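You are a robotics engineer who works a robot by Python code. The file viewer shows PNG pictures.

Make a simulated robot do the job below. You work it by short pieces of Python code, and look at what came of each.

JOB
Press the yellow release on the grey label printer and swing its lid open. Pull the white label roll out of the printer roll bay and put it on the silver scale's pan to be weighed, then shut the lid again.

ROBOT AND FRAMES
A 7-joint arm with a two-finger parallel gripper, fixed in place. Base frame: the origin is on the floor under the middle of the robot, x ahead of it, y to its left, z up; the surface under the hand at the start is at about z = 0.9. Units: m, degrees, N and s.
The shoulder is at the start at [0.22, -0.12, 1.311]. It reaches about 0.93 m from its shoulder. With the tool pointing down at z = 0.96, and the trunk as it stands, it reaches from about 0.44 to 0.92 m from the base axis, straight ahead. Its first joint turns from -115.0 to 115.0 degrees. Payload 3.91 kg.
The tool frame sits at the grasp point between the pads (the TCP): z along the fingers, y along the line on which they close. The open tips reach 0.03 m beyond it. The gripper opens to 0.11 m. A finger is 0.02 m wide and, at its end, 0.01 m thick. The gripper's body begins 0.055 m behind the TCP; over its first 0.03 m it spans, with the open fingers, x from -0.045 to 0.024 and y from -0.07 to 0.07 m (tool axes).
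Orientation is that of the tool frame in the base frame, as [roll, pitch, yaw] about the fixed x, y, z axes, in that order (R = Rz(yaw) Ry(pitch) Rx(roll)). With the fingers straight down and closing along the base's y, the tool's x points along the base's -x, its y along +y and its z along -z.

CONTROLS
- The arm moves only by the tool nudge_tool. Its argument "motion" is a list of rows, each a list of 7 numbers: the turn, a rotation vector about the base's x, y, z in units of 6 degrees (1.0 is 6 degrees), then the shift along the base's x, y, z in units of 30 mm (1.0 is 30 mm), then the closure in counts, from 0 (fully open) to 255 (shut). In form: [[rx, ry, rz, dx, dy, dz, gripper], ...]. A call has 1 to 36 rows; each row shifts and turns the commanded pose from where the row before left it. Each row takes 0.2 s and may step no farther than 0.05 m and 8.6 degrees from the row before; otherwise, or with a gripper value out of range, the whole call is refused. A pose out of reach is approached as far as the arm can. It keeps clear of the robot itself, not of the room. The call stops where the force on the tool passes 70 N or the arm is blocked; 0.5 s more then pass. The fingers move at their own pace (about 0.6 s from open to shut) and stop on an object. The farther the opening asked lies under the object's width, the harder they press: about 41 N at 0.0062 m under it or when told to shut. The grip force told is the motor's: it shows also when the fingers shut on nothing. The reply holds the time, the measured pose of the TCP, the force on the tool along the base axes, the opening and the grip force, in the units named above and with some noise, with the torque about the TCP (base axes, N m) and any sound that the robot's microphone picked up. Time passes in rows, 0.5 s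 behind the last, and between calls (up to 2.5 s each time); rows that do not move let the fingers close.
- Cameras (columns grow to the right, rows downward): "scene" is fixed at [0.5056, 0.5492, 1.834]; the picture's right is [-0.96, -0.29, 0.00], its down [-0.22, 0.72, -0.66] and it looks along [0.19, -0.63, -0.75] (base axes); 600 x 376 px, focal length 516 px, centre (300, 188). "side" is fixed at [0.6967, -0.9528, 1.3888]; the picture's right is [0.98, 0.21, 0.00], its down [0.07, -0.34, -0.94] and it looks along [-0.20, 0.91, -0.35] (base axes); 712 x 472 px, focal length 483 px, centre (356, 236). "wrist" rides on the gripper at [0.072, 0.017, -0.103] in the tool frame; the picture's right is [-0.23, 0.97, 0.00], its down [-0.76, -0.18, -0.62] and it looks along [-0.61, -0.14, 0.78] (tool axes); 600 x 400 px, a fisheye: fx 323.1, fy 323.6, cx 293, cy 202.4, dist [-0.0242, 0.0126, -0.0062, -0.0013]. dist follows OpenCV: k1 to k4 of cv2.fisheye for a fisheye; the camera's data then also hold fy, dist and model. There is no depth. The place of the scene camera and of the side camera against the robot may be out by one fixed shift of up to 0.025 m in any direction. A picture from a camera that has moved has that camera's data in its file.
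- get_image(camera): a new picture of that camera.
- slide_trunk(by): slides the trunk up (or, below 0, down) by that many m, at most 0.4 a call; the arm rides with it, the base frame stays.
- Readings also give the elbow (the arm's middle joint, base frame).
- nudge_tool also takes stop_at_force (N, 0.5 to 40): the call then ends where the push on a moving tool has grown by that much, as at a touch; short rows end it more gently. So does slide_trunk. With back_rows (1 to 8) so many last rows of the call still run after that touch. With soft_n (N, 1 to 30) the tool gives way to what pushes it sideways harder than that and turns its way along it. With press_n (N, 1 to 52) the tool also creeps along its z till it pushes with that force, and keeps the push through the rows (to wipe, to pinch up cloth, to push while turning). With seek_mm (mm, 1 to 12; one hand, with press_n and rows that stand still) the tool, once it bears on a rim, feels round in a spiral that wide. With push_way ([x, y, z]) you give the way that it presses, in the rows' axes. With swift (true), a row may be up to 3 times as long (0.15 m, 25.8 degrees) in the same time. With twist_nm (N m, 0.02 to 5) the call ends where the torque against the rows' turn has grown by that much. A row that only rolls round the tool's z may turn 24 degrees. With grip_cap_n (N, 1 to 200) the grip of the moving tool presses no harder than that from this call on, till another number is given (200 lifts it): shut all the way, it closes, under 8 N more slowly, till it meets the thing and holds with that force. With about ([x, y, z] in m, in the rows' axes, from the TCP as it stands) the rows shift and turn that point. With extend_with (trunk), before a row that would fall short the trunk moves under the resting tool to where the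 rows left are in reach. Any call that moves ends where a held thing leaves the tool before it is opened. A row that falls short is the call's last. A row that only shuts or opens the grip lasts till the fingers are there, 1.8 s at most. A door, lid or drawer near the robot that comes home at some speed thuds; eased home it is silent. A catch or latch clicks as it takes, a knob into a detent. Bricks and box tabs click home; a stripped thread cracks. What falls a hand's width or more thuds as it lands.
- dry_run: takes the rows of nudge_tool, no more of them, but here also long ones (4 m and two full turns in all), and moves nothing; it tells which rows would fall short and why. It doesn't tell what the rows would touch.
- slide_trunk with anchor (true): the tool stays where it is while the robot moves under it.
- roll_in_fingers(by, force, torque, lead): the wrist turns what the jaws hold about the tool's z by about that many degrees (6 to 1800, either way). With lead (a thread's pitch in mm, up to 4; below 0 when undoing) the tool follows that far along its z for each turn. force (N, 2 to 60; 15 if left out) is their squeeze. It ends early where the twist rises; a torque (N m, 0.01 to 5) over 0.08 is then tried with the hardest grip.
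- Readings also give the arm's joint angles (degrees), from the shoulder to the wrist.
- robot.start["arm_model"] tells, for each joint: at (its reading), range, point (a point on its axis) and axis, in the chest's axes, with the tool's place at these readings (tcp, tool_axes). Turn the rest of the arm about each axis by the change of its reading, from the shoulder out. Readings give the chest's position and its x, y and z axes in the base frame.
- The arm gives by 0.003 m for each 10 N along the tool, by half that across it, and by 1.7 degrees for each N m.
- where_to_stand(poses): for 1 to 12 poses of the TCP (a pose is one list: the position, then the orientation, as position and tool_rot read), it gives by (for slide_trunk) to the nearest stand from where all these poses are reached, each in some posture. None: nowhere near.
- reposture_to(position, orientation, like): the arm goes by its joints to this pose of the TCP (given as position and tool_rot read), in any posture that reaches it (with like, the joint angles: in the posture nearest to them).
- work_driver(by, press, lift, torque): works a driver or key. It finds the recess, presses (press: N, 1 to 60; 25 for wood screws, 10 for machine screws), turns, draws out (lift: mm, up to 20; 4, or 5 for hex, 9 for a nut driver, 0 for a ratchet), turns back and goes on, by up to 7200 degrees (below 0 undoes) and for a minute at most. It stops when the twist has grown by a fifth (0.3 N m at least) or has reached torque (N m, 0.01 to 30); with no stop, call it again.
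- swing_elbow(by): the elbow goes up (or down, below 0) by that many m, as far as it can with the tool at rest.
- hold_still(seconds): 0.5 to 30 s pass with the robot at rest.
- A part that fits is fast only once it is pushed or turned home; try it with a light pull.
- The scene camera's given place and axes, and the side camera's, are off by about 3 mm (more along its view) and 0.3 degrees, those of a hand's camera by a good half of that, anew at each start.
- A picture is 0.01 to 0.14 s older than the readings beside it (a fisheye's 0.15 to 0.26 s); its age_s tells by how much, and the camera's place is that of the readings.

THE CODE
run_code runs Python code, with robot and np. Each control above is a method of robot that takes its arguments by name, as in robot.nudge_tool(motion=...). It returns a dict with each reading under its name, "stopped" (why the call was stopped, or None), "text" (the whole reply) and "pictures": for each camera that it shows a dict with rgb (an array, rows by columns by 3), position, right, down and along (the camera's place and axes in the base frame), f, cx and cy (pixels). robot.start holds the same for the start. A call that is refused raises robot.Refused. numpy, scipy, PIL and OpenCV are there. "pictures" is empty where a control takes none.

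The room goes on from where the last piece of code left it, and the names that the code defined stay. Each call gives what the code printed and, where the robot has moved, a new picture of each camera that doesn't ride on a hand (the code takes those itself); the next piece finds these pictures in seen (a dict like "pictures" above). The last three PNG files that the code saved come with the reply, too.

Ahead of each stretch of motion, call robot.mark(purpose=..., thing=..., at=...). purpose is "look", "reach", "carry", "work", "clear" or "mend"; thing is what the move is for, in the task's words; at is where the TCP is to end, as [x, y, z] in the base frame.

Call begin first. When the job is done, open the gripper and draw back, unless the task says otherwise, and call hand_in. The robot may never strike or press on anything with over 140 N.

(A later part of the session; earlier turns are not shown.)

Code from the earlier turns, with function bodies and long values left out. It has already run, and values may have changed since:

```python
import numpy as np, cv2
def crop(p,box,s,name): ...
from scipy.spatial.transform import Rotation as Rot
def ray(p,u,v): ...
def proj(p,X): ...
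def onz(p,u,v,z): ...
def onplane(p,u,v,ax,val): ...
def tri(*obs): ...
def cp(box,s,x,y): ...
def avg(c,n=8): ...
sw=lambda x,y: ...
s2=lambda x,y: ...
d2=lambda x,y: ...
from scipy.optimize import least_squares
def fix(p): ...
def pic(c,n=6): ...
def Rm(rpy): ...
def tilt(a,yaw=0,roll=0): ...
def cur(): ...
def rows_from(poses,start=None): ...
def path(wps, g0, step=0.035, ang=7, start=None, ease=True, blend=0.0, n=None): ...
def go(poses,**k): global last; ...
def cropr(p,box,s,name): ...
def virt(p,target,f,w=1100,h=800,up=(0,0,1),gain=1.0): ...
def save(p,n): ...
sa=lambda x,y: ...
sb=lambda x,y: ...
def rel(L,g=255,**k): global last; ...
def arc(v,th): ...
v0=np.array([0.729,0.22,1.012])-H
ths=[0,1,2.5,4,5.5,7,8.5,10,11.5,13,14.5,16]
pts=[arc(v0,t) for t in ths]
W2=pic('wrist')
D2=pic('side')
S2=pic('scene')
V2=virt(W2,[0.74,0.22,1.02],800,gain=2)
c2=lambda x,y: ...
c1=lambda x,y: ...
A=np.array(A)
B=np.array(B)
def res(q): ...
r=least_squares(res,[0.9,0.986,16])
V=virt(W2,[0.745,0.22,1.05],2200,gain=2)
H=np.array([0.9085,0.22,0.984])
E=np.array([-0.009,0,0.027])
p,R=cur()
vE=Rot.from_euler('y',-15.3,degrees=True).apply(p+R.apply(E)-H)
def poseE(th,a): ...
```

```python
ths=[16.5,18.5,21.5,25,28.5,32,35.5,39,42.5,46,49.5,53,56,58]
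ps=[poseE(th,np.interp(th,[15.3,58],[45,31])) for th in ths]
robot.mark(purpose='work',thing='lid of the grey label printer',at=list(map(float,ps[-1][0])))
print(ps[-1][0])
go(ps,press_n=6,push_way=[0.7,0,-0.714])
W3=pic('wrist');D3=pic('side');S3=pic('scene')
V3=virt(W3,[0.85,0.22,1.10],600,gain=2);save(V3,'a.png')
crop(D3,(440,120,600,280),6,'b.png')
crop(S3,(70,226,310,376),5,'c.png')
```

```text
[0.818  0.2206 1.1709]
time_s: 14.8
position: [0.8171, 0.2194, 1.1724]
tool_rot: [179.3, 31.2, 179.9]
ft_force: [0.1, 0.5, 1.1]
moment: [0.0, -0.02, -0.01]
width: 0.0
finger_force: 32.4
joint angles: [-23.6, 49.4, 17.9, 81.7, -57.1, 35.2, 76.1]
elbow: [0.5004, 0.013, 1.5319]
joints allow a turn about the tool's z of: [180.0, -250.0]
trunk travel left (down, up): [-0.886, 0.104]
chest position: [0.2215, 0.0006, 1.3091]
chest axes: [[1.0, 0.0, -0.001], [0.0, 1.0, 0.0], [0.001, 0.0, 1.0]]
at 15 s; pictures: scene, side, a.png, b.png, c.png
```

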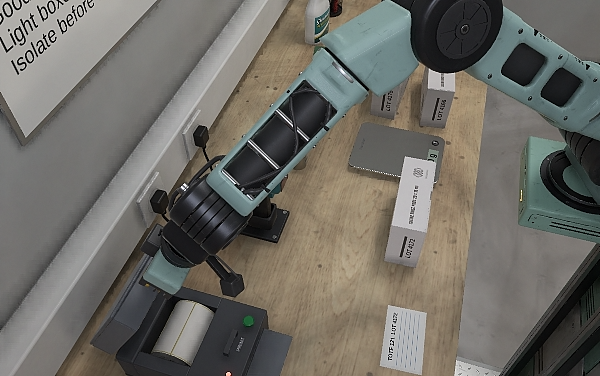

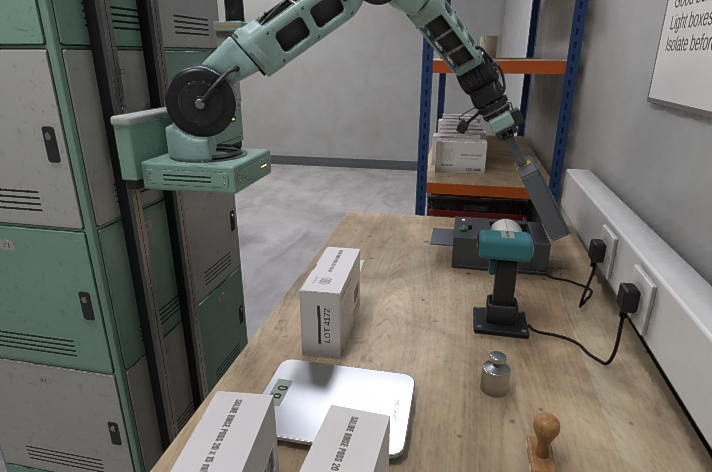

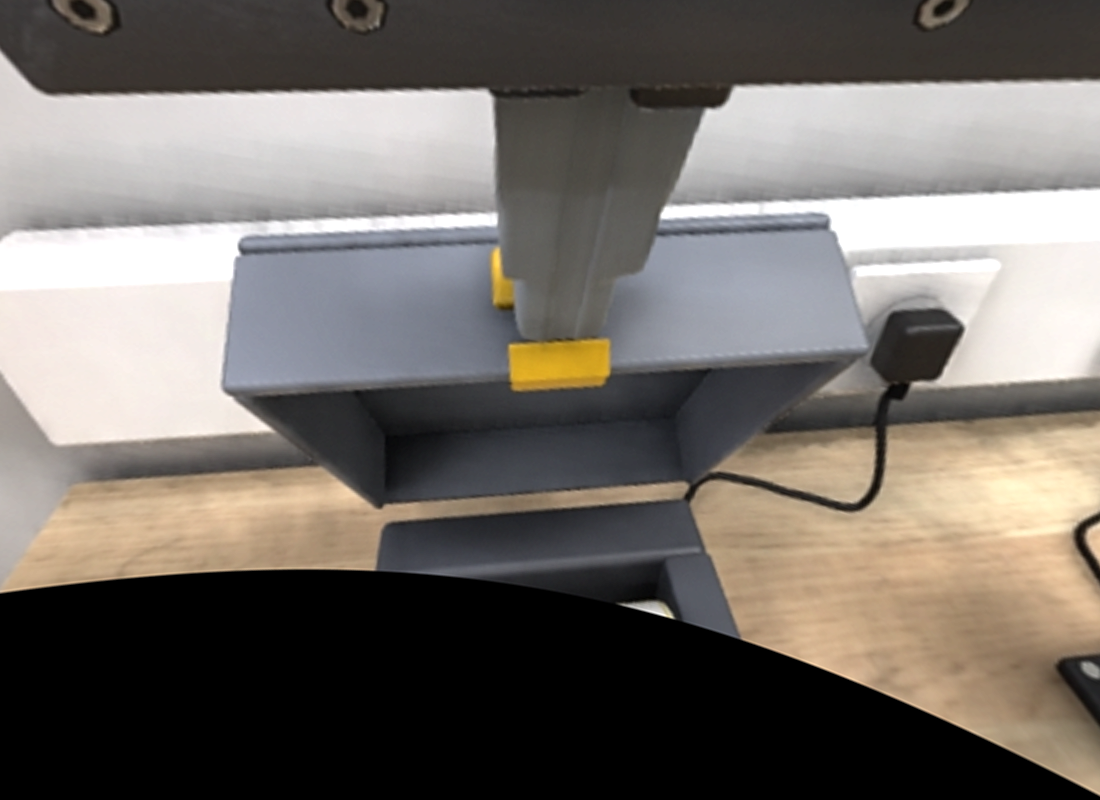

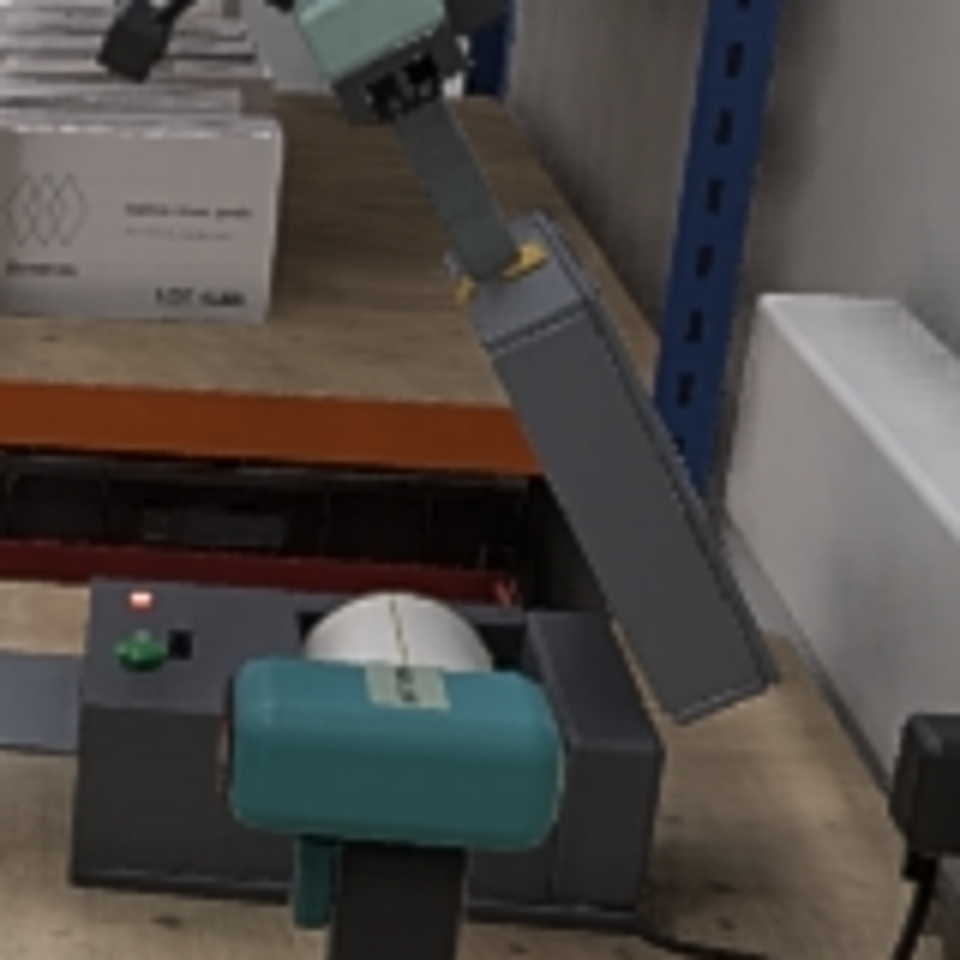

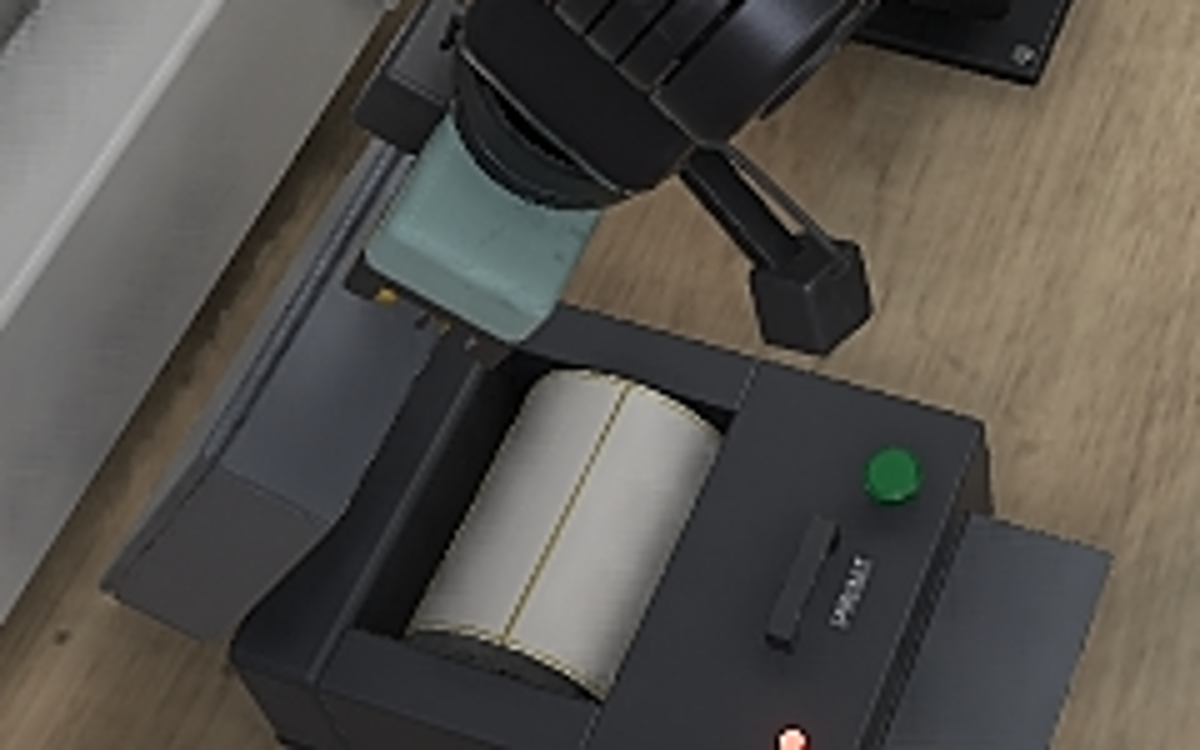

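```python
c3=lambda x,y:(D3,*cp((440,120),6,x,y))
C=np.array([onplane(*c3(598,291),1,0.1405),onplane(*c3(780,679),1,0.1405),onplane(*c3(541,208),1,0.2995)])
print(C,onplane(*c3(489,352),1,0.1405),onplane(*c3(679,724),1,0.1405),onplane(*c3(443,259),1,0.2995))
def res(q):
    h=np.array([q[0],0,q[1]]);return np.concatenate([(h+Rot.from_euler('y',q[2],degrees=True).apply(A-h)-B)[:,[0,2]].ravel(),(h+Rot.from_euler('y',q[3],degrees=True).apply(A[:3]-h)-C)[:,[0,2]].ravel()])
r=least_squares(res,[0.9,0.986,16,58]);print(r.x,r.fun)
def tolid(X,th): return Rot.from_euler('y',-th,degrees=True).apply(np.array(X)-H)
th=r.x[3]
print('lid corners wrist',[tolid(onplane(V3,u,v,1,y),th) for u,v,y in [(222,388,0.2995),(240,238,0.2995),(869,348,0.141),(828,214,0.141)]])
p,R=cur();print('E',tolid(p+R.apply(E),th),'low',tolid(p+R.apply([0.01,0,0.027]),th))
print('side: pad',[tolid(onplane(*c3(u,v),1,0.206),th) for u,v in [(505,278),(543,258)]],'hook',tolid(onplane(*c3(473,284),1,0.208),th),'fing',[tolid(onplane(*c3(u,v),1,0.213),th) for u,v in [(518,254),(473,280)]],'lid',tolid(C[0],th))
s3=lambda x,y:(S3,*cp((70,226),5,x,y))
print('deck corner',onz(*s3(982,423),0.984))
print('bay',[onz(*s3(u,v),0.984) for u,v in [(347,628),(604,703),(736,410),(233,648)]])
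print('roll line',tri(s3(505,643),c3(392,594)),[onplane(*s3(u,v),1,y) for u,v,y in [(505,643,0.271),(630,382,0.169)]])
print('roll side',[onplane(*c3(u,v),1,0.271) for u,v in [(392,592),(340,608),(310,640),(445,608),(475,635)]])
print('roll V2',[onplane(V2,u,v,0,0.79) for u,v in [(337,440),(710,420)]],[onplane(V2,u,v,0,0.815) for u,v in [(352,350),(676,340)]])
for i in range(3):print(robot.get_image(camera='side').keys())
```

```text
[[0.8531 0.1405 1.1552]
 [0.9354 0.1405 1.0128]
 [0.8511 0.2995 1.1552]] [0.8184 0.1405 1.1309] [0.9027 0.1405 0.9922] [0.815  0.2995 1.1324]
[ 0.9025  0.9854 15.9312 59.7225] [-0.001  -0.0001 -0.     -0.0005 -0.0014  0.0015 -0.0006 -0.0022 -0.0026
 -0.0004  0.0017 -0.001   0.0018  0.0015]
lid corners wrist [array([-0.1799,  0.0795, -0.0019]), array([-0.1785,  0.0795,  0.0399]), array([-0.177 , -0.079 , -0.0008]), array([-0.1765, -0.079 ,  0.0409])]
E [-0.1819 -0.0003  0.0255] low [-0.1816 -0.0003  0.0065]
side: pad [array([-0.1791, -0.014 ,  0.0124]), array([-0.1798, -0.014 ,  0.0277])] hook [-0.1819 -0.012   0.001 ] fing [array([-0.1838, -0.007 ,  0.0203]), array([-0.1822, -0.007 ,  0.0016])] lid [-0.1758 -0.0795  0.0385]
deck corner [0.6858 0.1413 0.984 ]
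bay [array([0.8669, 0.2777, 0.984 ]), array([0.7719, 0.2758, 0.984 ]), array([0.7727, 0.1626, 0.984 ]), array([0.9004, 0.2954, 0.984 ])]
roll line (array([0.8079, 0.2704, 0.9948]), array([0.0009, 0.0009])) [array([0.8082, 0.271 , 0.9968]), array([0.8097, 0.169 , 0.9958])]
roll side [array([0.807 , 0.271 , 0.9952]), array([0.7866, 0.271 , 0.9866]), array([0.7756, 0.271 , 0.9713]), array([0.8292, 0.271 , 0.9897]), array([0.8426, 0.271 , 0.9786])]
roll V2 [array([0.79  , 0.2734, 0.9849]), array([0.79  , 0.1675, 0.9845])] [array([0.815 , 0.2701, 1.0009]), array([0.815 , 0.1722, 0.9993])]
dict_keys(['stopped', 'text', 'taken', 'pictures'])
dict_keys(['stopped', 'text', 'taken', 'pictures'])
dict_keys(['stopped', 'text', 'taken', 'pictures'])
at 15 s; pictures: none, as the robot has not moved
```

```python
H=np.array([0.9045,0.22,0.9855])
Lo=np.array([0.0095,0,0.028])
p,R=cur();th0=59.7
vL=tolid(p+R.apply(Lo),th0);print(vL)
def poseL(th,a,dr):
    Q=tilt(a);return arc(vL+[dr,0,0],th)-Q.apply(Lo),Q,255
ths=[60.5,62.5,65.5,69,72.5,76,79.5,83,86,88,88,88,88]
ps=[poseL(th,np.interp(th,[60,100],[31,33]),np.interp(th,[th0,62.5,75],[0,0.0025,0.005])) for th in ths]
robot.mark(purpose='work',thing='lid of the grey label printer',at=list(map(float,ps[-1][0])))
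print(ps[-1][0])
go(ps)
W4=pic('wrist');D4=pic('side');S4=pic('scene')
V4=virt(W4,[0.9,0.22,1.12],600,gain=2);save(V4,'a.png')
crop(D4,(440,120,600,280),6,'b.png')
crop(S4,(70,226,310,376),5,'c.png')
```

```text
[-0.1773 -0.0003  0.0098]
[0.9013 0.2197 1.1868]
time_s: 17.5
position: [0.8998, 0.2196, 1.1911]
tool_rot: [179.7, 32.7, 179.8]
ft_force: [0.3, 0.6, 8.5]
mean force: [0.6, 1.57, 8.28]
moment: [0.08, -0.09, 0.04]
width: 0.0
finger_force: 31.5
joint angles: [-20.9, 59.2, 21.6, 59.1, -51.5, 43.5, 60.3]
elbow: [0.5392, 0.0167, 1.4756]
joints allow a turn about the tool's z of: [160.0, -240.0]
trunk travel left (down, up): [-0.886, 0.104]
chest position: [0.2214, 0.0006, 1.3092]
chest axes: [[1.0, 0.0, -0.0009], [0.0, 1.0, 0.0], [0.0009, 0.0, 1.0]]
at 18 s; pictures: scene, side, a.png, b.png, c.png
```

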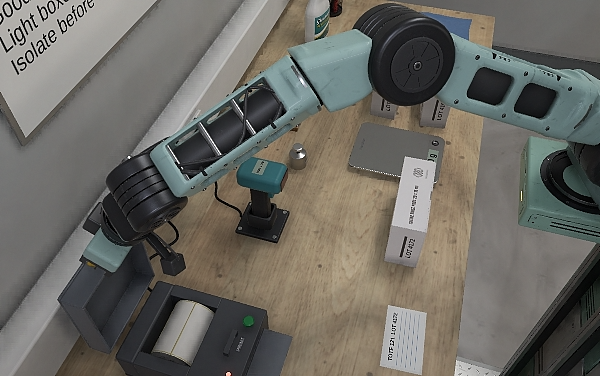

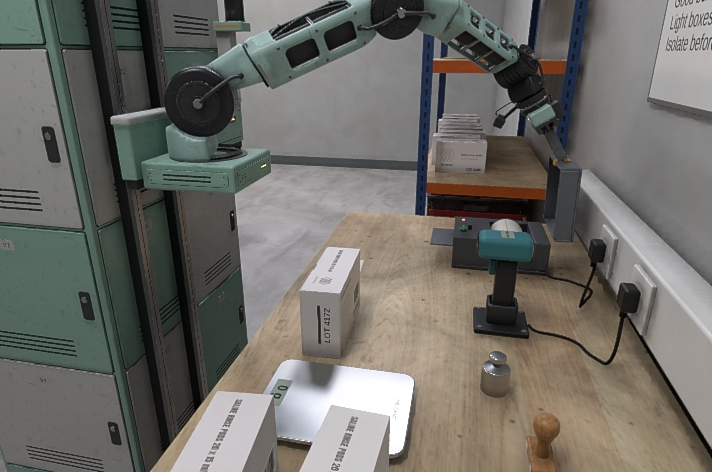

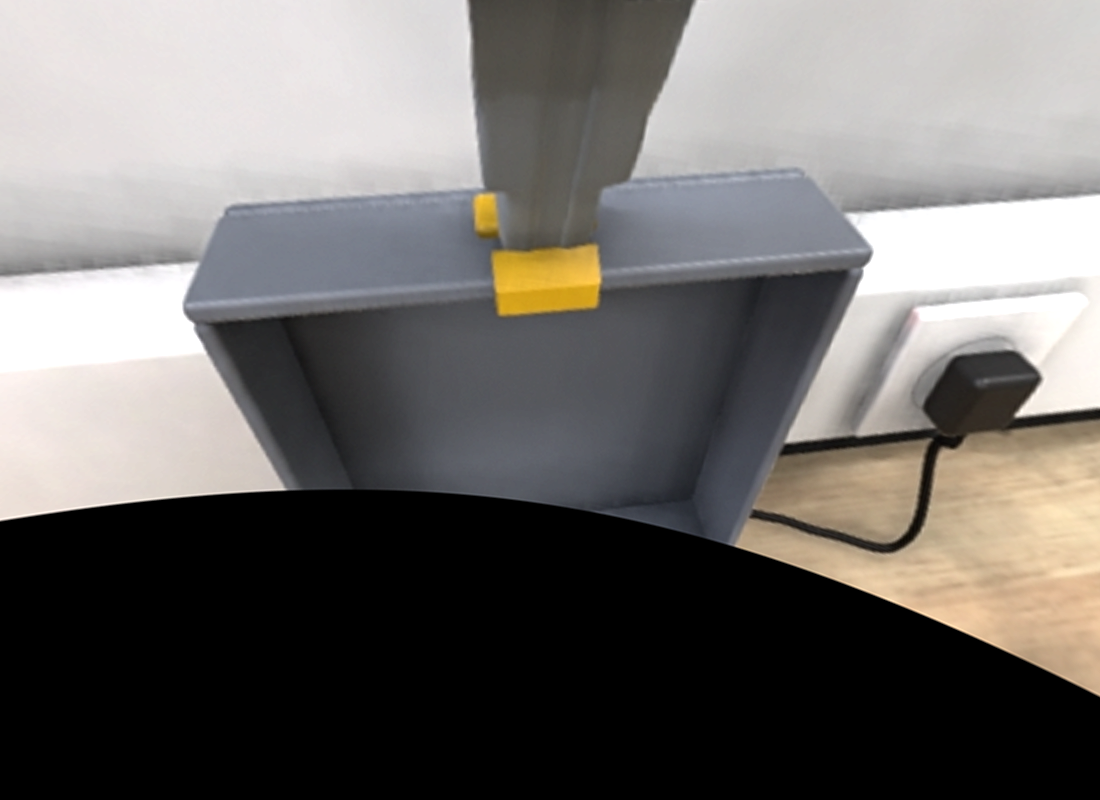

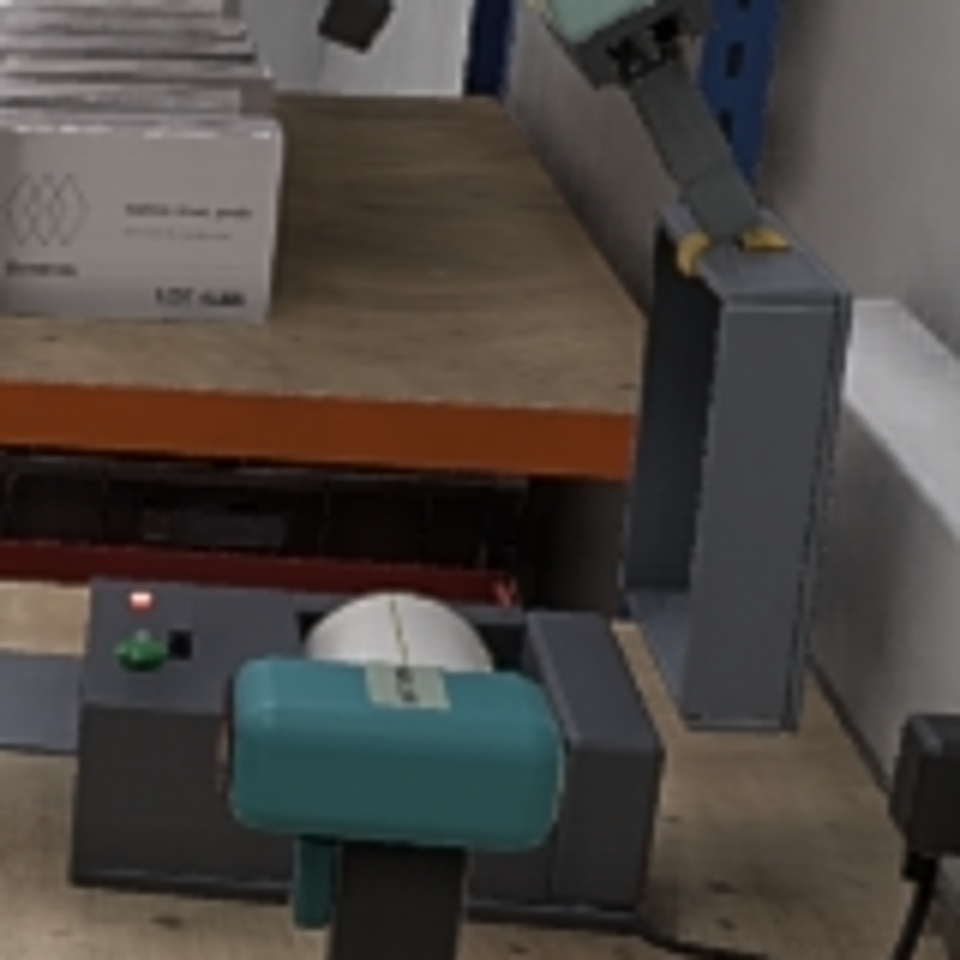

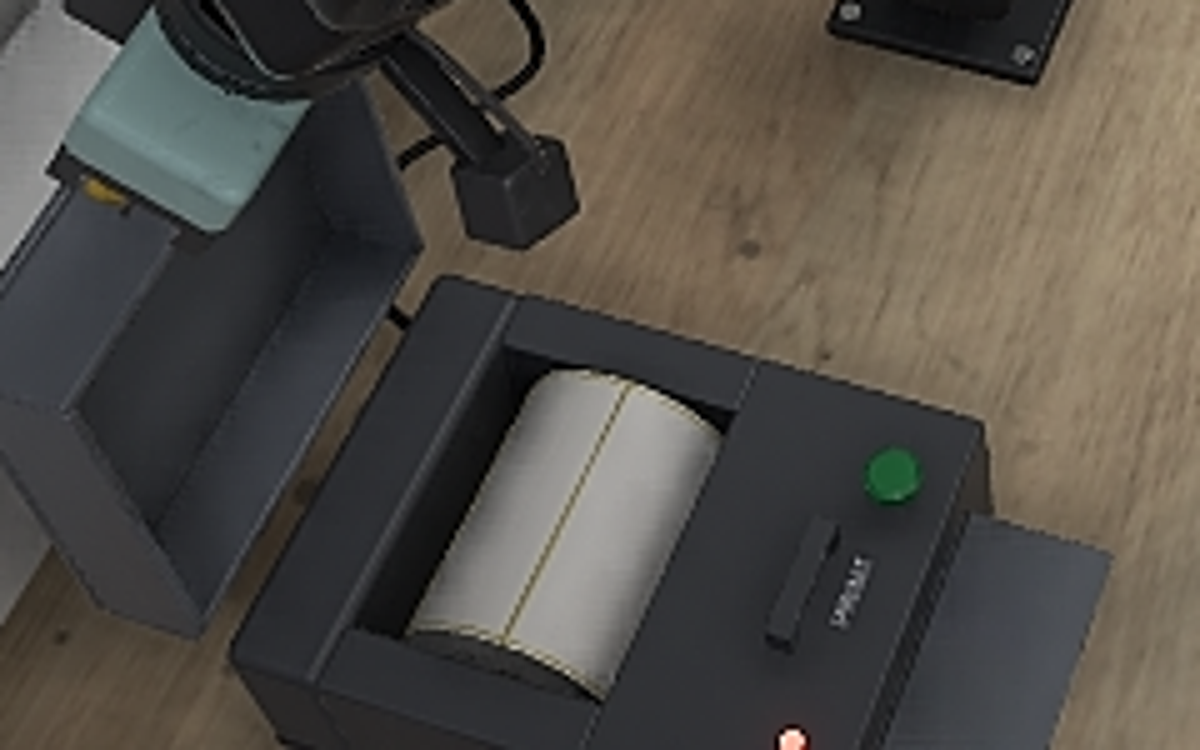

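```python
p,R=cur();th0=89
vL=tolid(p+R.apply(Lo),th0);print(vL)
ths=[90.5,92,93.5,95,96.5,98]
ps=[poseL(th,33,np.interp(th,[th0,98],[0,-0.002])) for th in ths]
robot.mark(purpose='work',thing='lid of the grey label printer',at=list(map(float,ps[-1][0])))
go(ps,stop_at_force=4)
W5=pic('wrist');D5=pic('side');S5=pic('scene',12)
V5=virt(W5,[0.93,0.22,1.12],600,gain=2);save(V5,'a.png')
crop(D5,(450,120,610,280),6,'b.png')
VS=virt(S5,[0.82,0.22,0.98],5500,w=1100,h=1000,up=(1,0,0),gain=1.5);save(VS,'c.png')
```

```text
[-0.1768 -0.0003  0.0055]
time_s: 19.2
position: [0.9287, 0.2187, 1.1885]
tool_rot: [-179.5, 32.4, -180.0]
ft_force: [1.2, 0.5, 3.7]
moment: [0.03, 0.01, 0.01]
width: 0.0
finger_force: 31.6
joint angles: [-21.0, 64.9, 23.2, 47.5, -49.5, 48.1, 53.3]
elbow: [0.5479, 0.0247, 1.4399]
joints allow a turn about the tool's z of: [150.0, -230.0]
trunk travel left (down, up): [-0.886, 0.104]
chest position: [0.2217, 0.0005, 1.3091]
chest axes: [[1.0, 0.0, -0.0012], [0.0, 1.0, 0.0], [0.0012, 0.0, 1.0]]
at 19 s; pictures: scene, side, a.png, b.png, c.png
```

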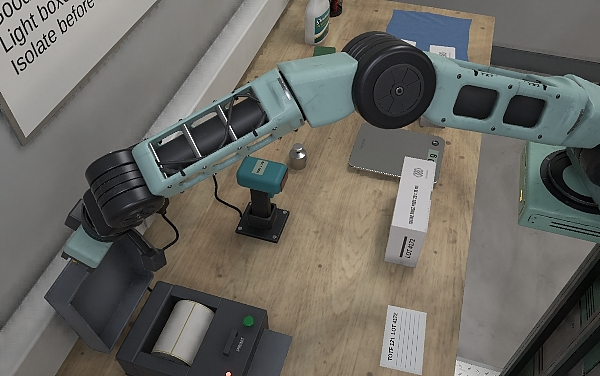

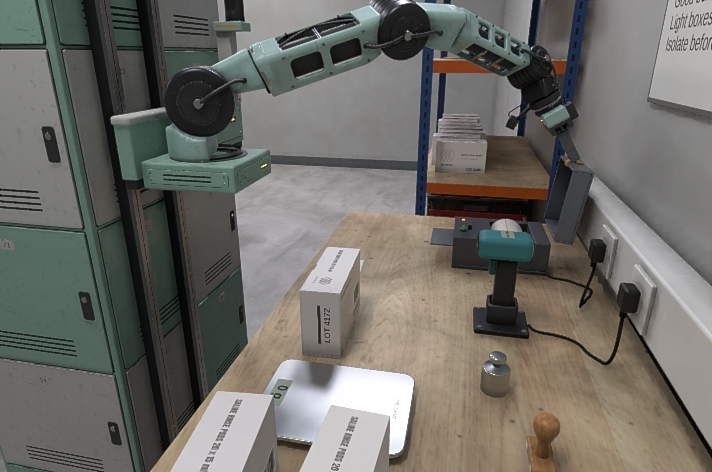

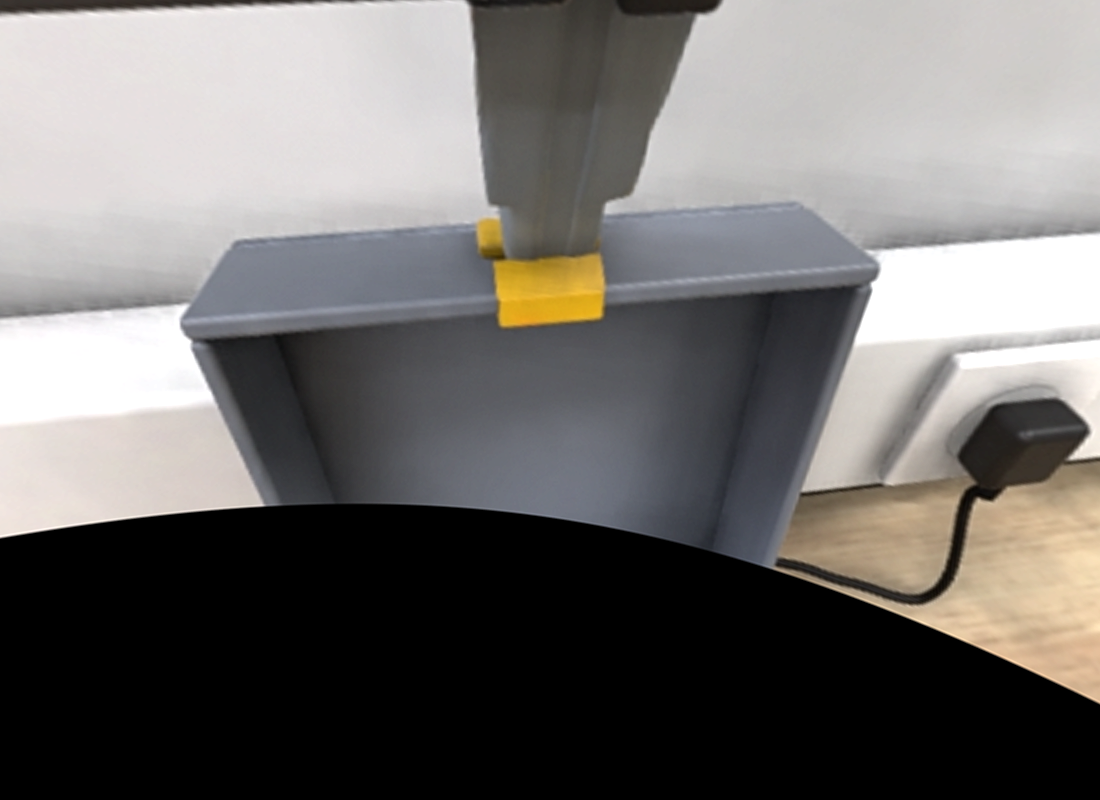

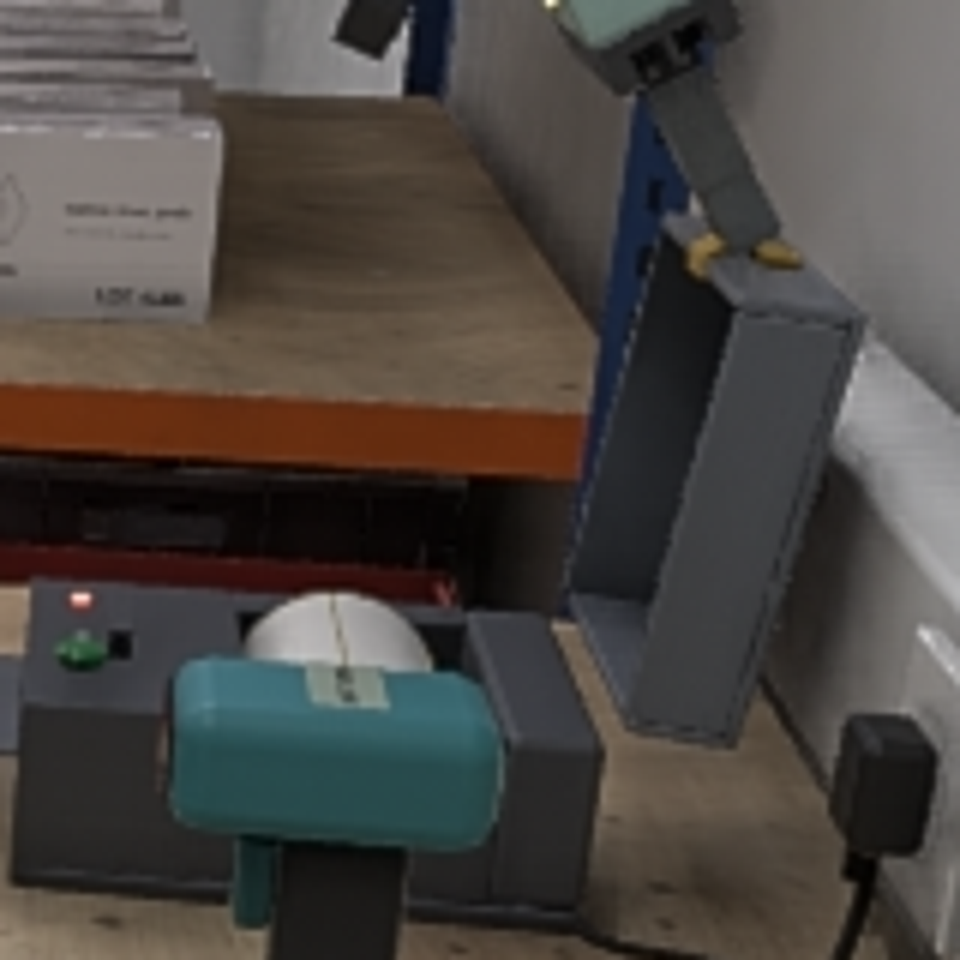

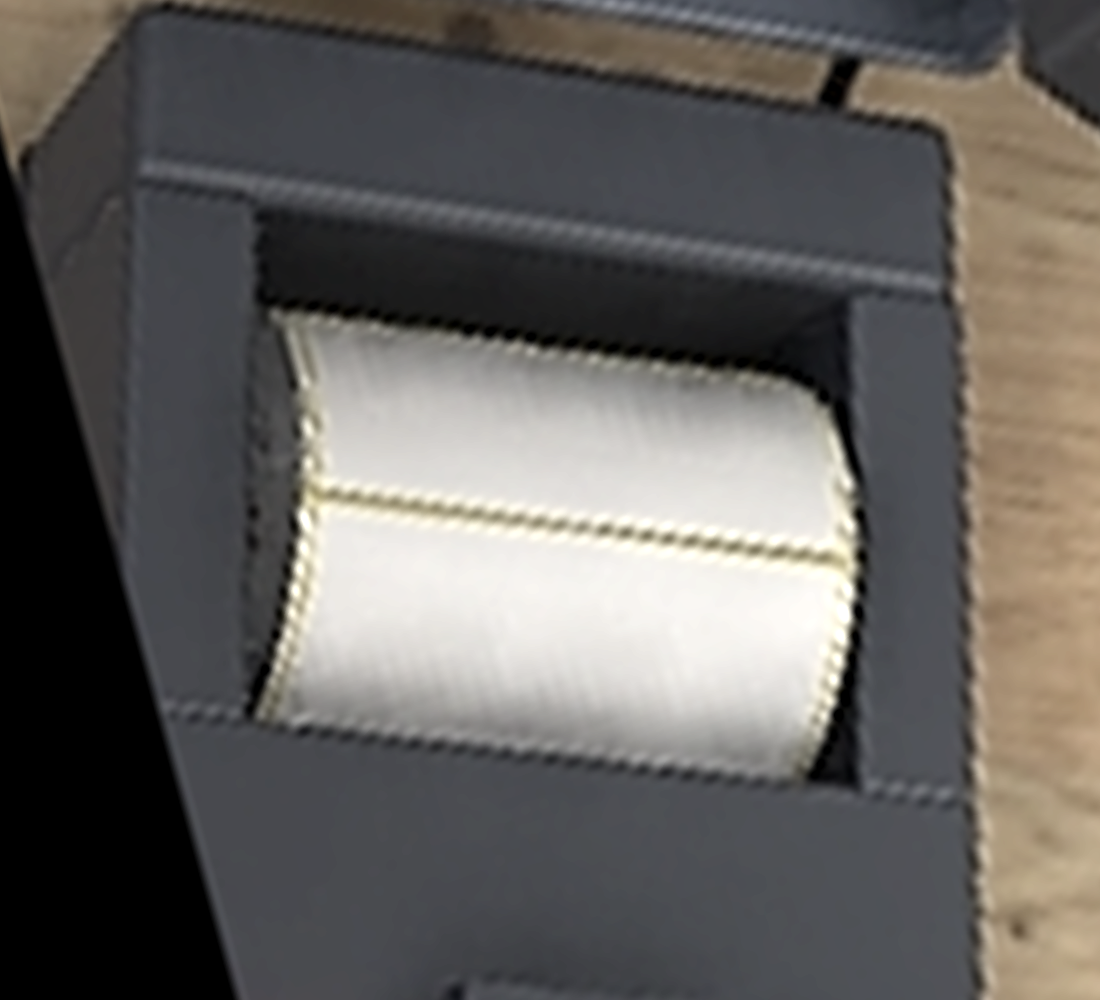

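```python
VD=virt(D5,[0.82,0.22,0.98],7500,w=1100,h=700,gain=1.5);save(VD,'a.png')
VW=virt(W2,[0.80,0.22,0.99],1500,w=1100,h=500,gain=2);save(VW,'b.png')
ob=[(VS,u,v,0) for u,v in [(268,312),(292,380),(302,490),(288,600),(252,715)]]+[(VS,u,v,1) for u,v in [(810,388),(838,430),(860,520),(855,630),(830,730),(808,775)]]
ob+=[(*c3(u,v),0) for u,v in [(392,592),(340,608),(310,640),(440,603)]]
ob+=[(V2,u,v,0) for u,v in [(337,440),(340,400),(351,355)]]+[(V2,u,v,1) for u,v in [(711,430),(703,385),(680,342)]]
ang=np.radians(np.linspace(-30,210,961))
def circ(q,k): return np.stack([q[0]+q[2]*np.cos(ang),np.full_like(ang,q[3+k]),q[1]+q[2]*np.sin(ang)],1)
def res(q):
    out=[]
    for p_,u,v,k in ob:
        o,d=ray(p_,u,v);X=circ(q,k)-o;dist=np.linalg.norm(X-np.outer(X@d,d),axis=1);out.append(dist.min()*1000)
    return np.array(out)
r=least_squares(res,[0.812,0.957,0.04,0.271,0.169],x_scale=0.001,diff_step=1e-4);print(r.x,r.fun)
print([onz(VS,u,v,0.984) for u,v in [(256,210),(850,300),(860,785),(245,716),(135,170),(950,290)]])
```

```text
[0.8139 0.9531 0.0424 0.2721 0.1679] [0.3007 0.1259 0.776  0.5719 0.0202 0.2325 0.0578 0.6718 0.5637 0.1744
 0.4294 0.0933 0.455  0.2806 1.8553 0.8545 0.5826 0.6308 0.7805 0.2264
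 0.0609]
[array([0.865 , 0.2767, 0.984 ]), array([0.8647, 0.163 , 0.984 ]), array([0.7728, 0.1629, 0.984 ]), array([0.7725, 0.2769, 0.984 ]), array([0.8692, 0.2989, 0.984 ]), array([0.8696, 0.1428, 0.984 ])]
at 19 s; pictures: a.png, b.png
```

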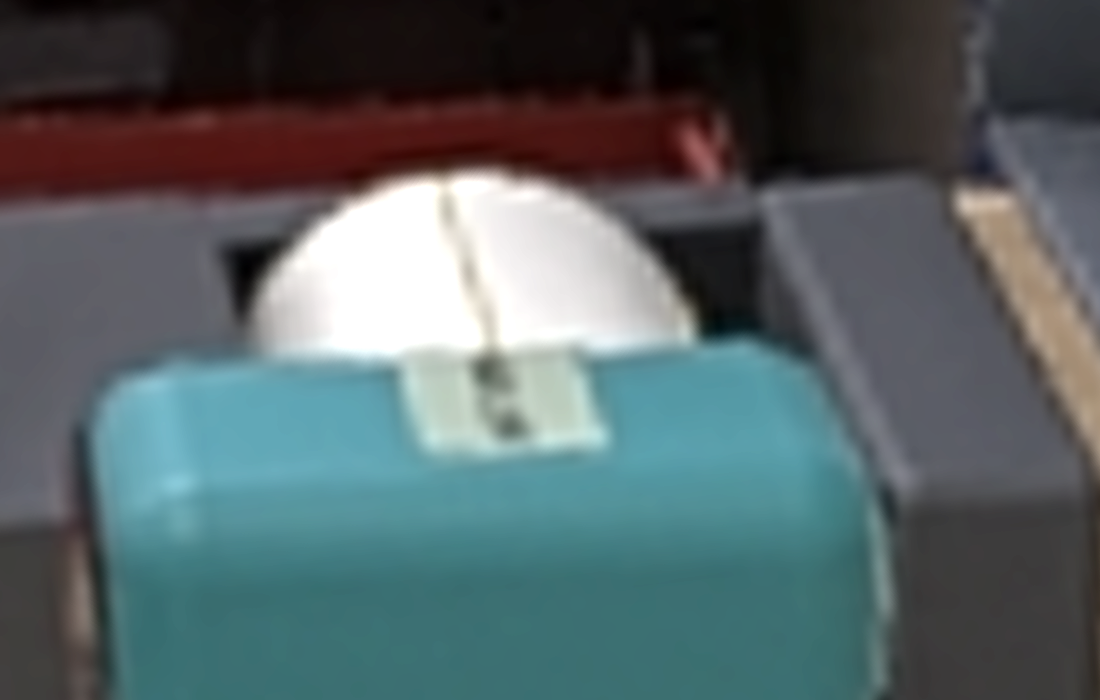

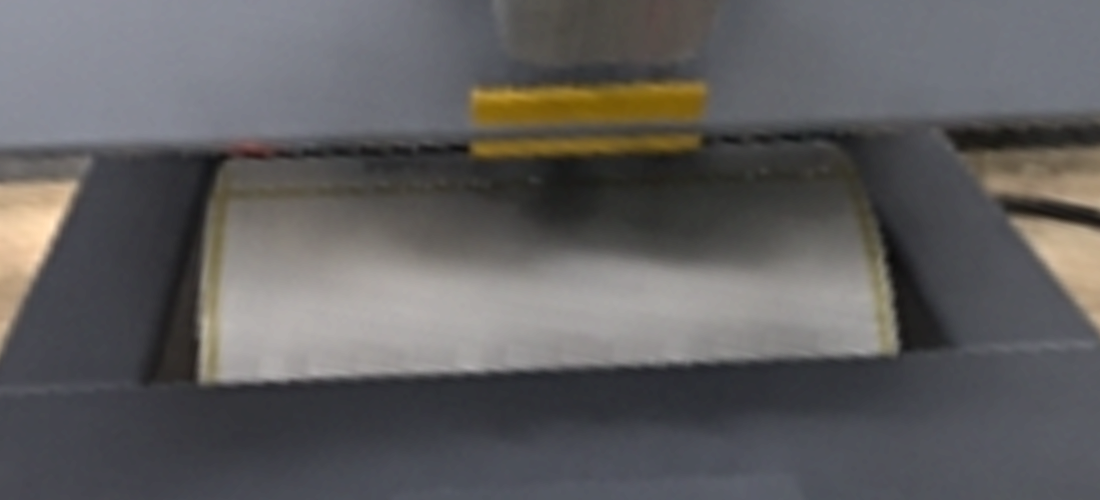

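```python
p,R=cur()
tgt=[0.815,0.22,1.058]
ps=[(p+[0.0008,0,0.004],R,255),(p+[0.0015,0,0.012],R,255),(p+[-0.003,0,0.022],R,245)]
ps+=path([([0.885,0.22,1.212],tilt(25),190),([0.822,0.22,1.15],tilt(7),40),(tgt,tilt(0),0)],245,step=0.028,ang=6,start=ps[-1][:2],blend=1.0)
print(len(ps),robot.dry_run(motion=rows_from(ps))['text'])
robot.mark(purpose='reach',thing='white label roll',at=tgt)
go(ps)
W6=pic('wrist',10);D6=pic('side');S6=pic('scene')
V6=virt(W6,[0.815,0.22,1.0],1000,gain=1.5);save(V6,'a.png')
crop(D6,(450,120,610,280),6,'b.png')
crop(W6,(0,0,600,400),2,'c.png')
```

```text
13 every row is in reach
time_s: 22.2
position: [0.8162, 0.2198, 1.0547]
tool_rot: [179.9, 0.2, -179.9]
ft_force: [0.0, 0.0, -0.1]
moment: [0.02, 0.0, 0.0]
width: 0.1078
finger_force: 0.0
joint angles: [-17.6, 74.0, 32.2, 50.0, -35.1, 63.1, 44.6]
elbow: [0.5727, 0.014, 1.3871]
joints allow a turn about the tool's z of: [150.0, -220.0]
trunk travel left (down, up): [-0.886, 0.104]
chest position: [0.2212, -0.0005, 1.3097]
chest axes: [[1.0, 0.0, -0.0013], [0.0, 1.0, 0.0001], [0.0013, -0.0001, 1.0]]
at 22 s; pictures: scene, side, a.png, b.png, c.png
```

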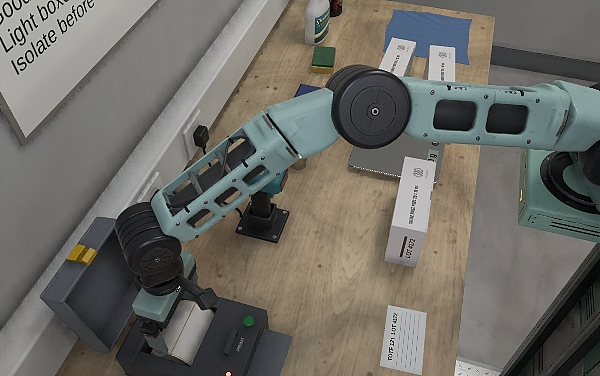

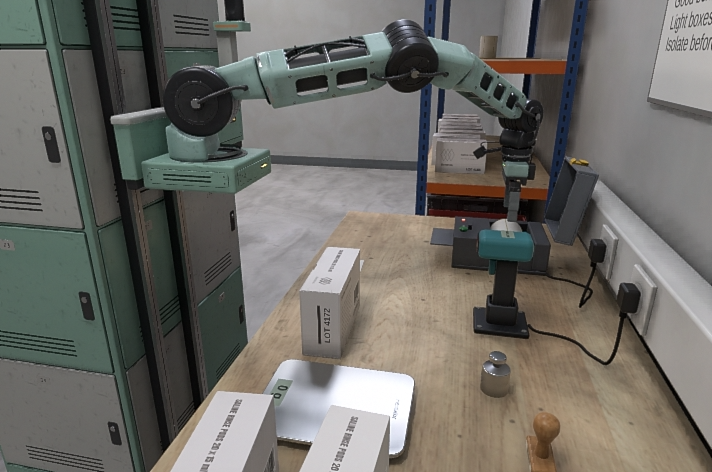

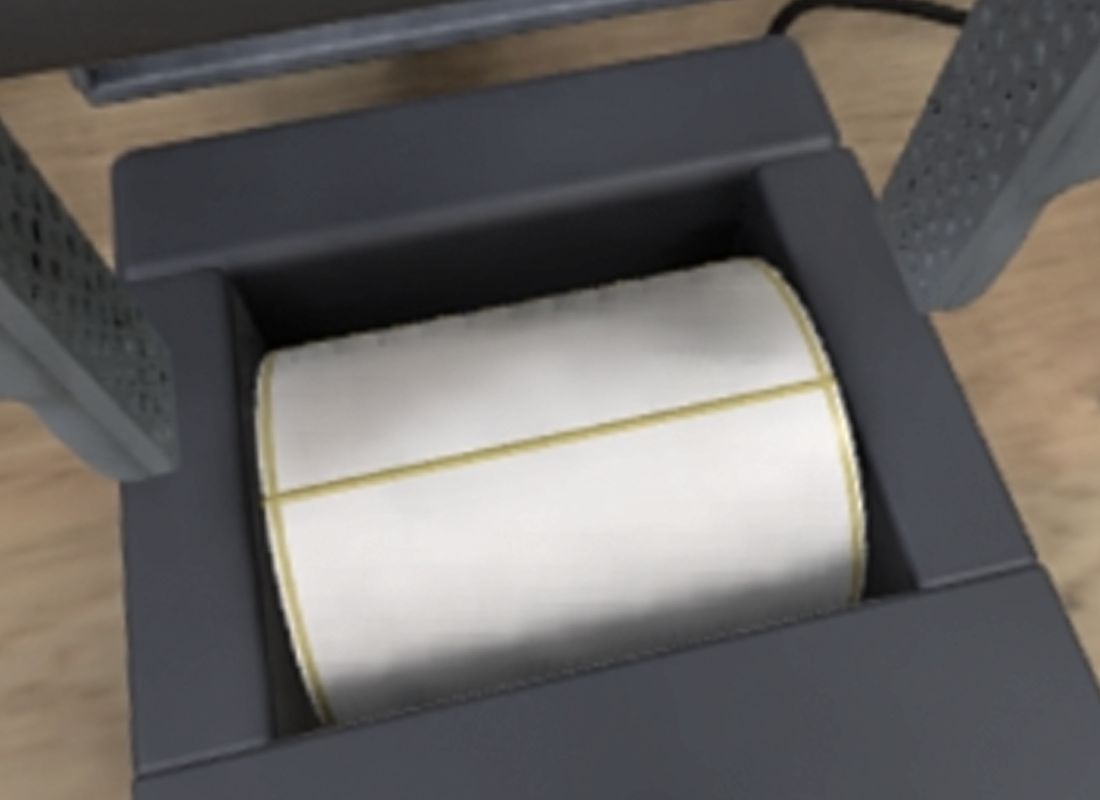

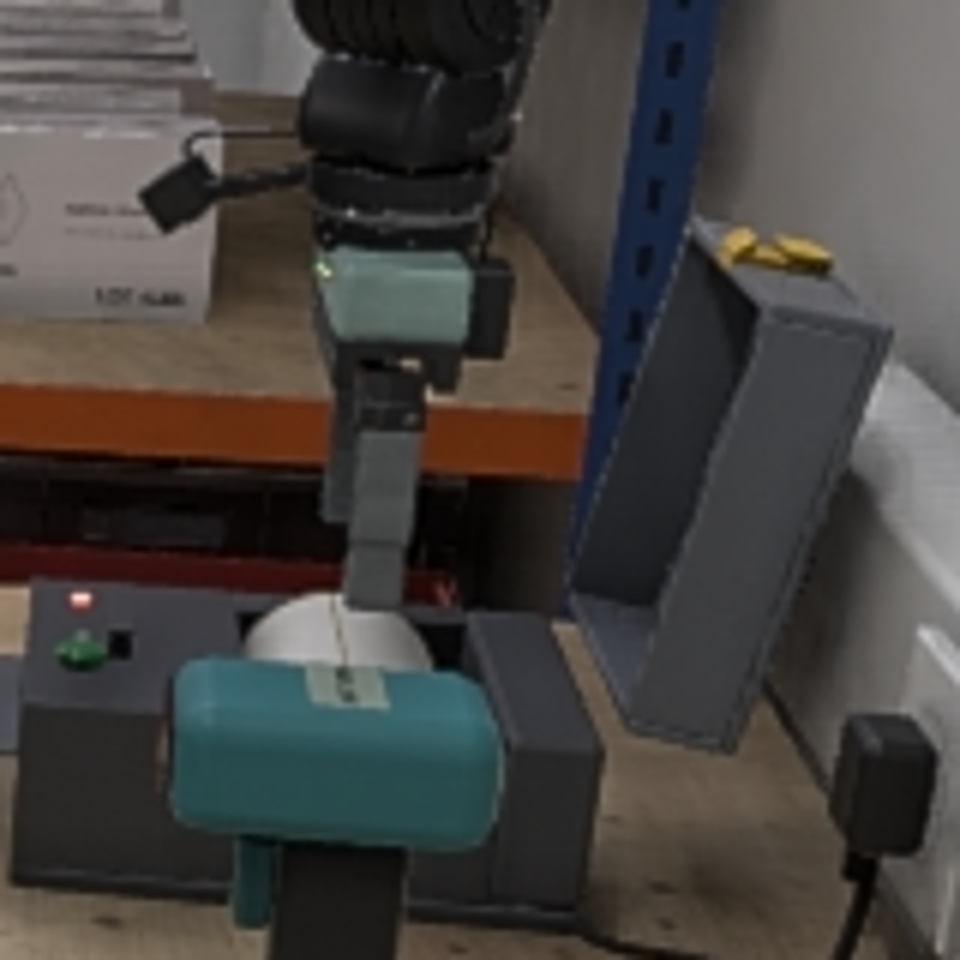

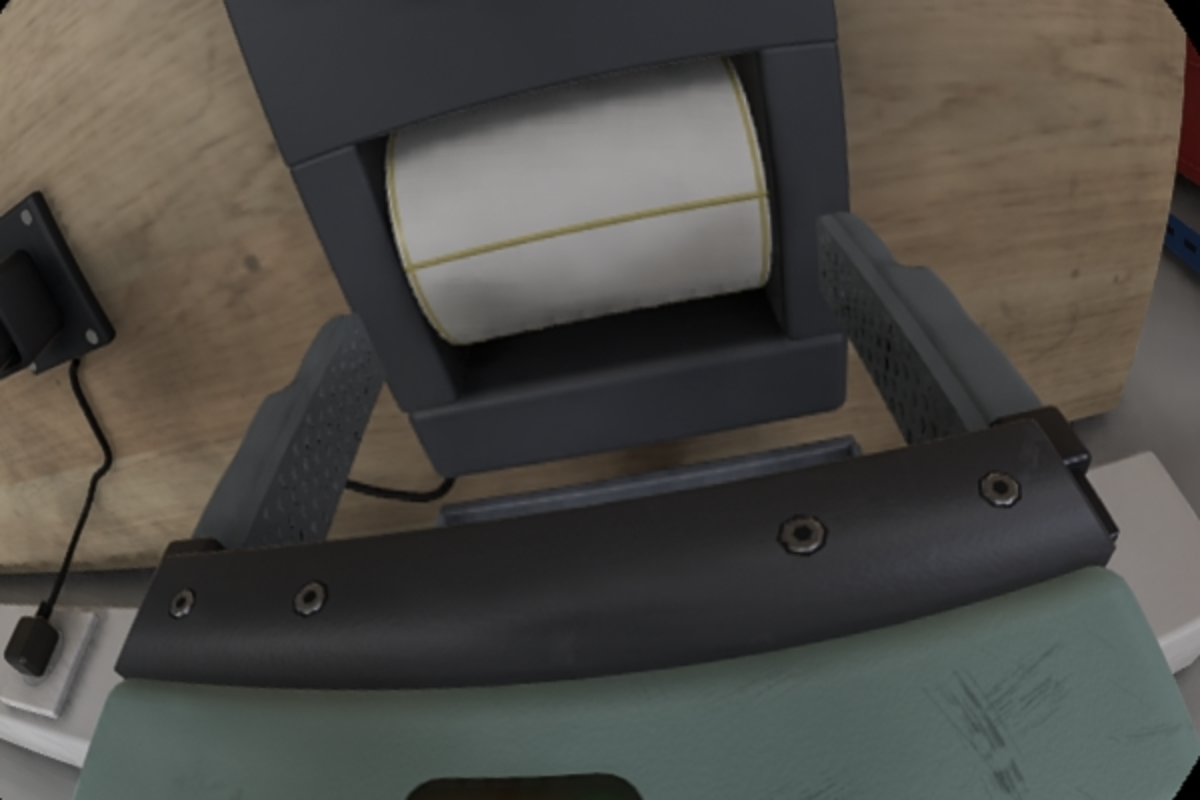

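```python
ob=[(V6,u,v,0) for u,v in [(262,360),(255,410),(263,498),(278,590),(298,670),(318,724)]]+[(V6,u,v,1) for u,v in [(778,268),(812,315),(836,378),(860,460),(868,530),(863,598)]]
ob+=[(VW,u,v,0) for u,v in [(222,162),(208,200),(198,280),(198,380)]]+[(VW,u,v,1) for u,v in [(842,148),(872,195),(893,270),(899,352)]]
r=least_squares(res,[0.814,0.955,0.042,0.271,0.169],x_scale=0.001,diff_step=1e-4);print(r.x,r.fun)
print('bay corners',tri((V6,274,742),(VW,140,383)),tri((V6,920,588),(VW,955,350)),tri((V6,134,778),(V2,222,479)),tri((V6,1040,562),(V2,824,443)))
print('line',tri((V6,263,498),(VW,208,194)),tri((V6,836,378),(VW,865,178)))
p,R=cur()
print('tips',[onz(V6,u,v,p[2]-0.03) for u,v in [(177,470),(172,352),(921,310),(877,208)]])
print('back',[onz(V6,u,v,0.984) for u,v in [(225,272),(757,170)]])
print(W6['position']-R.apply([0.072,0.017,-0.103]))
c6=lambda x,y:(D6,*cp((450,120),6,x,y))
LT=onplane(*c6(893,328),1,0.1405);LB=onplane(*c6(735,754),1,0.1405);print(LT,LB,np.degrees(np.arctan2(LT[0]-LB[0],LT[2]-LB[2]))+90)
print('finger side',onplane(*c6(343,607),1,0.161),onplane(*c6(400,609),1,0.161))
```

```text
[0.813  0.9572 0.0405 0.272  0.1687] [0.2771 0.4489 0.6058 0.3815 0.2019 0.0609 0.5802 0.4717 0.0612 0.3383
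 0.2416 0.2634 0.2939 0.506  0.7099 0.4213 0.5956 0.2812 0.1251 0.8252]
bay corners (array([0.771 , 0.2774, 0.9868]), array([0.001, 0.001])) (array([0.7714, 0.1642, 0.9864]), array([0.0004, 0.0004])) (array([0.7707, 0.2991, 0.9866]), array([0.0001, 0.0001])) (array([0.771 , 0.1414, 0.9862]), array([0.0001, 0.0001]))
line (array([0.8093, 0.2721, 0.9972]), array([0.0007, 0.0007])) (array([0.8094, 0.1681, 0.9961]), array([0., 0.]))
tips [array([0.8049, 0.277 , 1.0247]), array([0.8243, 0.2764, 1.0247]), array([0.8057, 0.1634, 1.0247]), array([0.8253, 0.1632, 1.0247])]
back [array([0.8656, 0.2767, 0.984 ]), array([0.8658, 0.1624, 0.984 ])]
[0.8147 0.2201 1.0554]
[0.9731 0.1405 1.1477] [0.945  0.1405 0.9836] 99.72282819673251
finger side [0.8008 0.161  1.0245] [0.8218 0.161  1.0252]
at 22 s; pictures: none, as the robot has not moved
```

```python
robot.mark(purpose='reach',thing='white label roll',at=[0.813,0.2202,1.0145])
L=[[-0.0005,0,-0.005]]*4+[[0,0,-0.005],[0,0,-0.004],[0,0,-0.003],[0,0,-0.003],[0,0,-0.002],[0,0,-0.002],[0,0,-0.0015]]
rel(L,g=0,stop_at_force=3)
W7=pic('wrist',8);D7=pic('side')
V7=virt(W7,[0.815,0.22,1.0],800,gain=1.5);save(V7,'a.png')
crop(D7,(470,180,560,250),10,'b.png')
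print(W7['position']-cur()[1].apply([0.072,0.017,-0.103]))
```

```text
time_s: 25.0
position: [0.8143, 0.2207, 1.0157]
tool_rot: [179.9, 0.4, -179.9]
ft_force: [0.9, -0.7, -0.1]
moment: [0.0, 0.01, 0.0]
width: 0.1078
finger_force: 0.1
joint angles: [-17.6, 78.1, 33.0, 48.8, -37.7, 60.8, 45.5]
elbow: [0.5746, 0.0139, 1.3596]
joints allow a turn about the tool's z of: [140.0, -220.0]
trunk travel left (down, up): [-0.886, 0.104]
chest position: [0.2212, -0.0005, 1.3094]
chest axes: [[1.0, 0.0, -0.0013], [0.0, 1.0, 0.0001], [0.0013, -0.0001, 1.0]]
[0.8131 0.2205 1.0152]
at 25 s; pictures: scene, side, a.png, b.png
```

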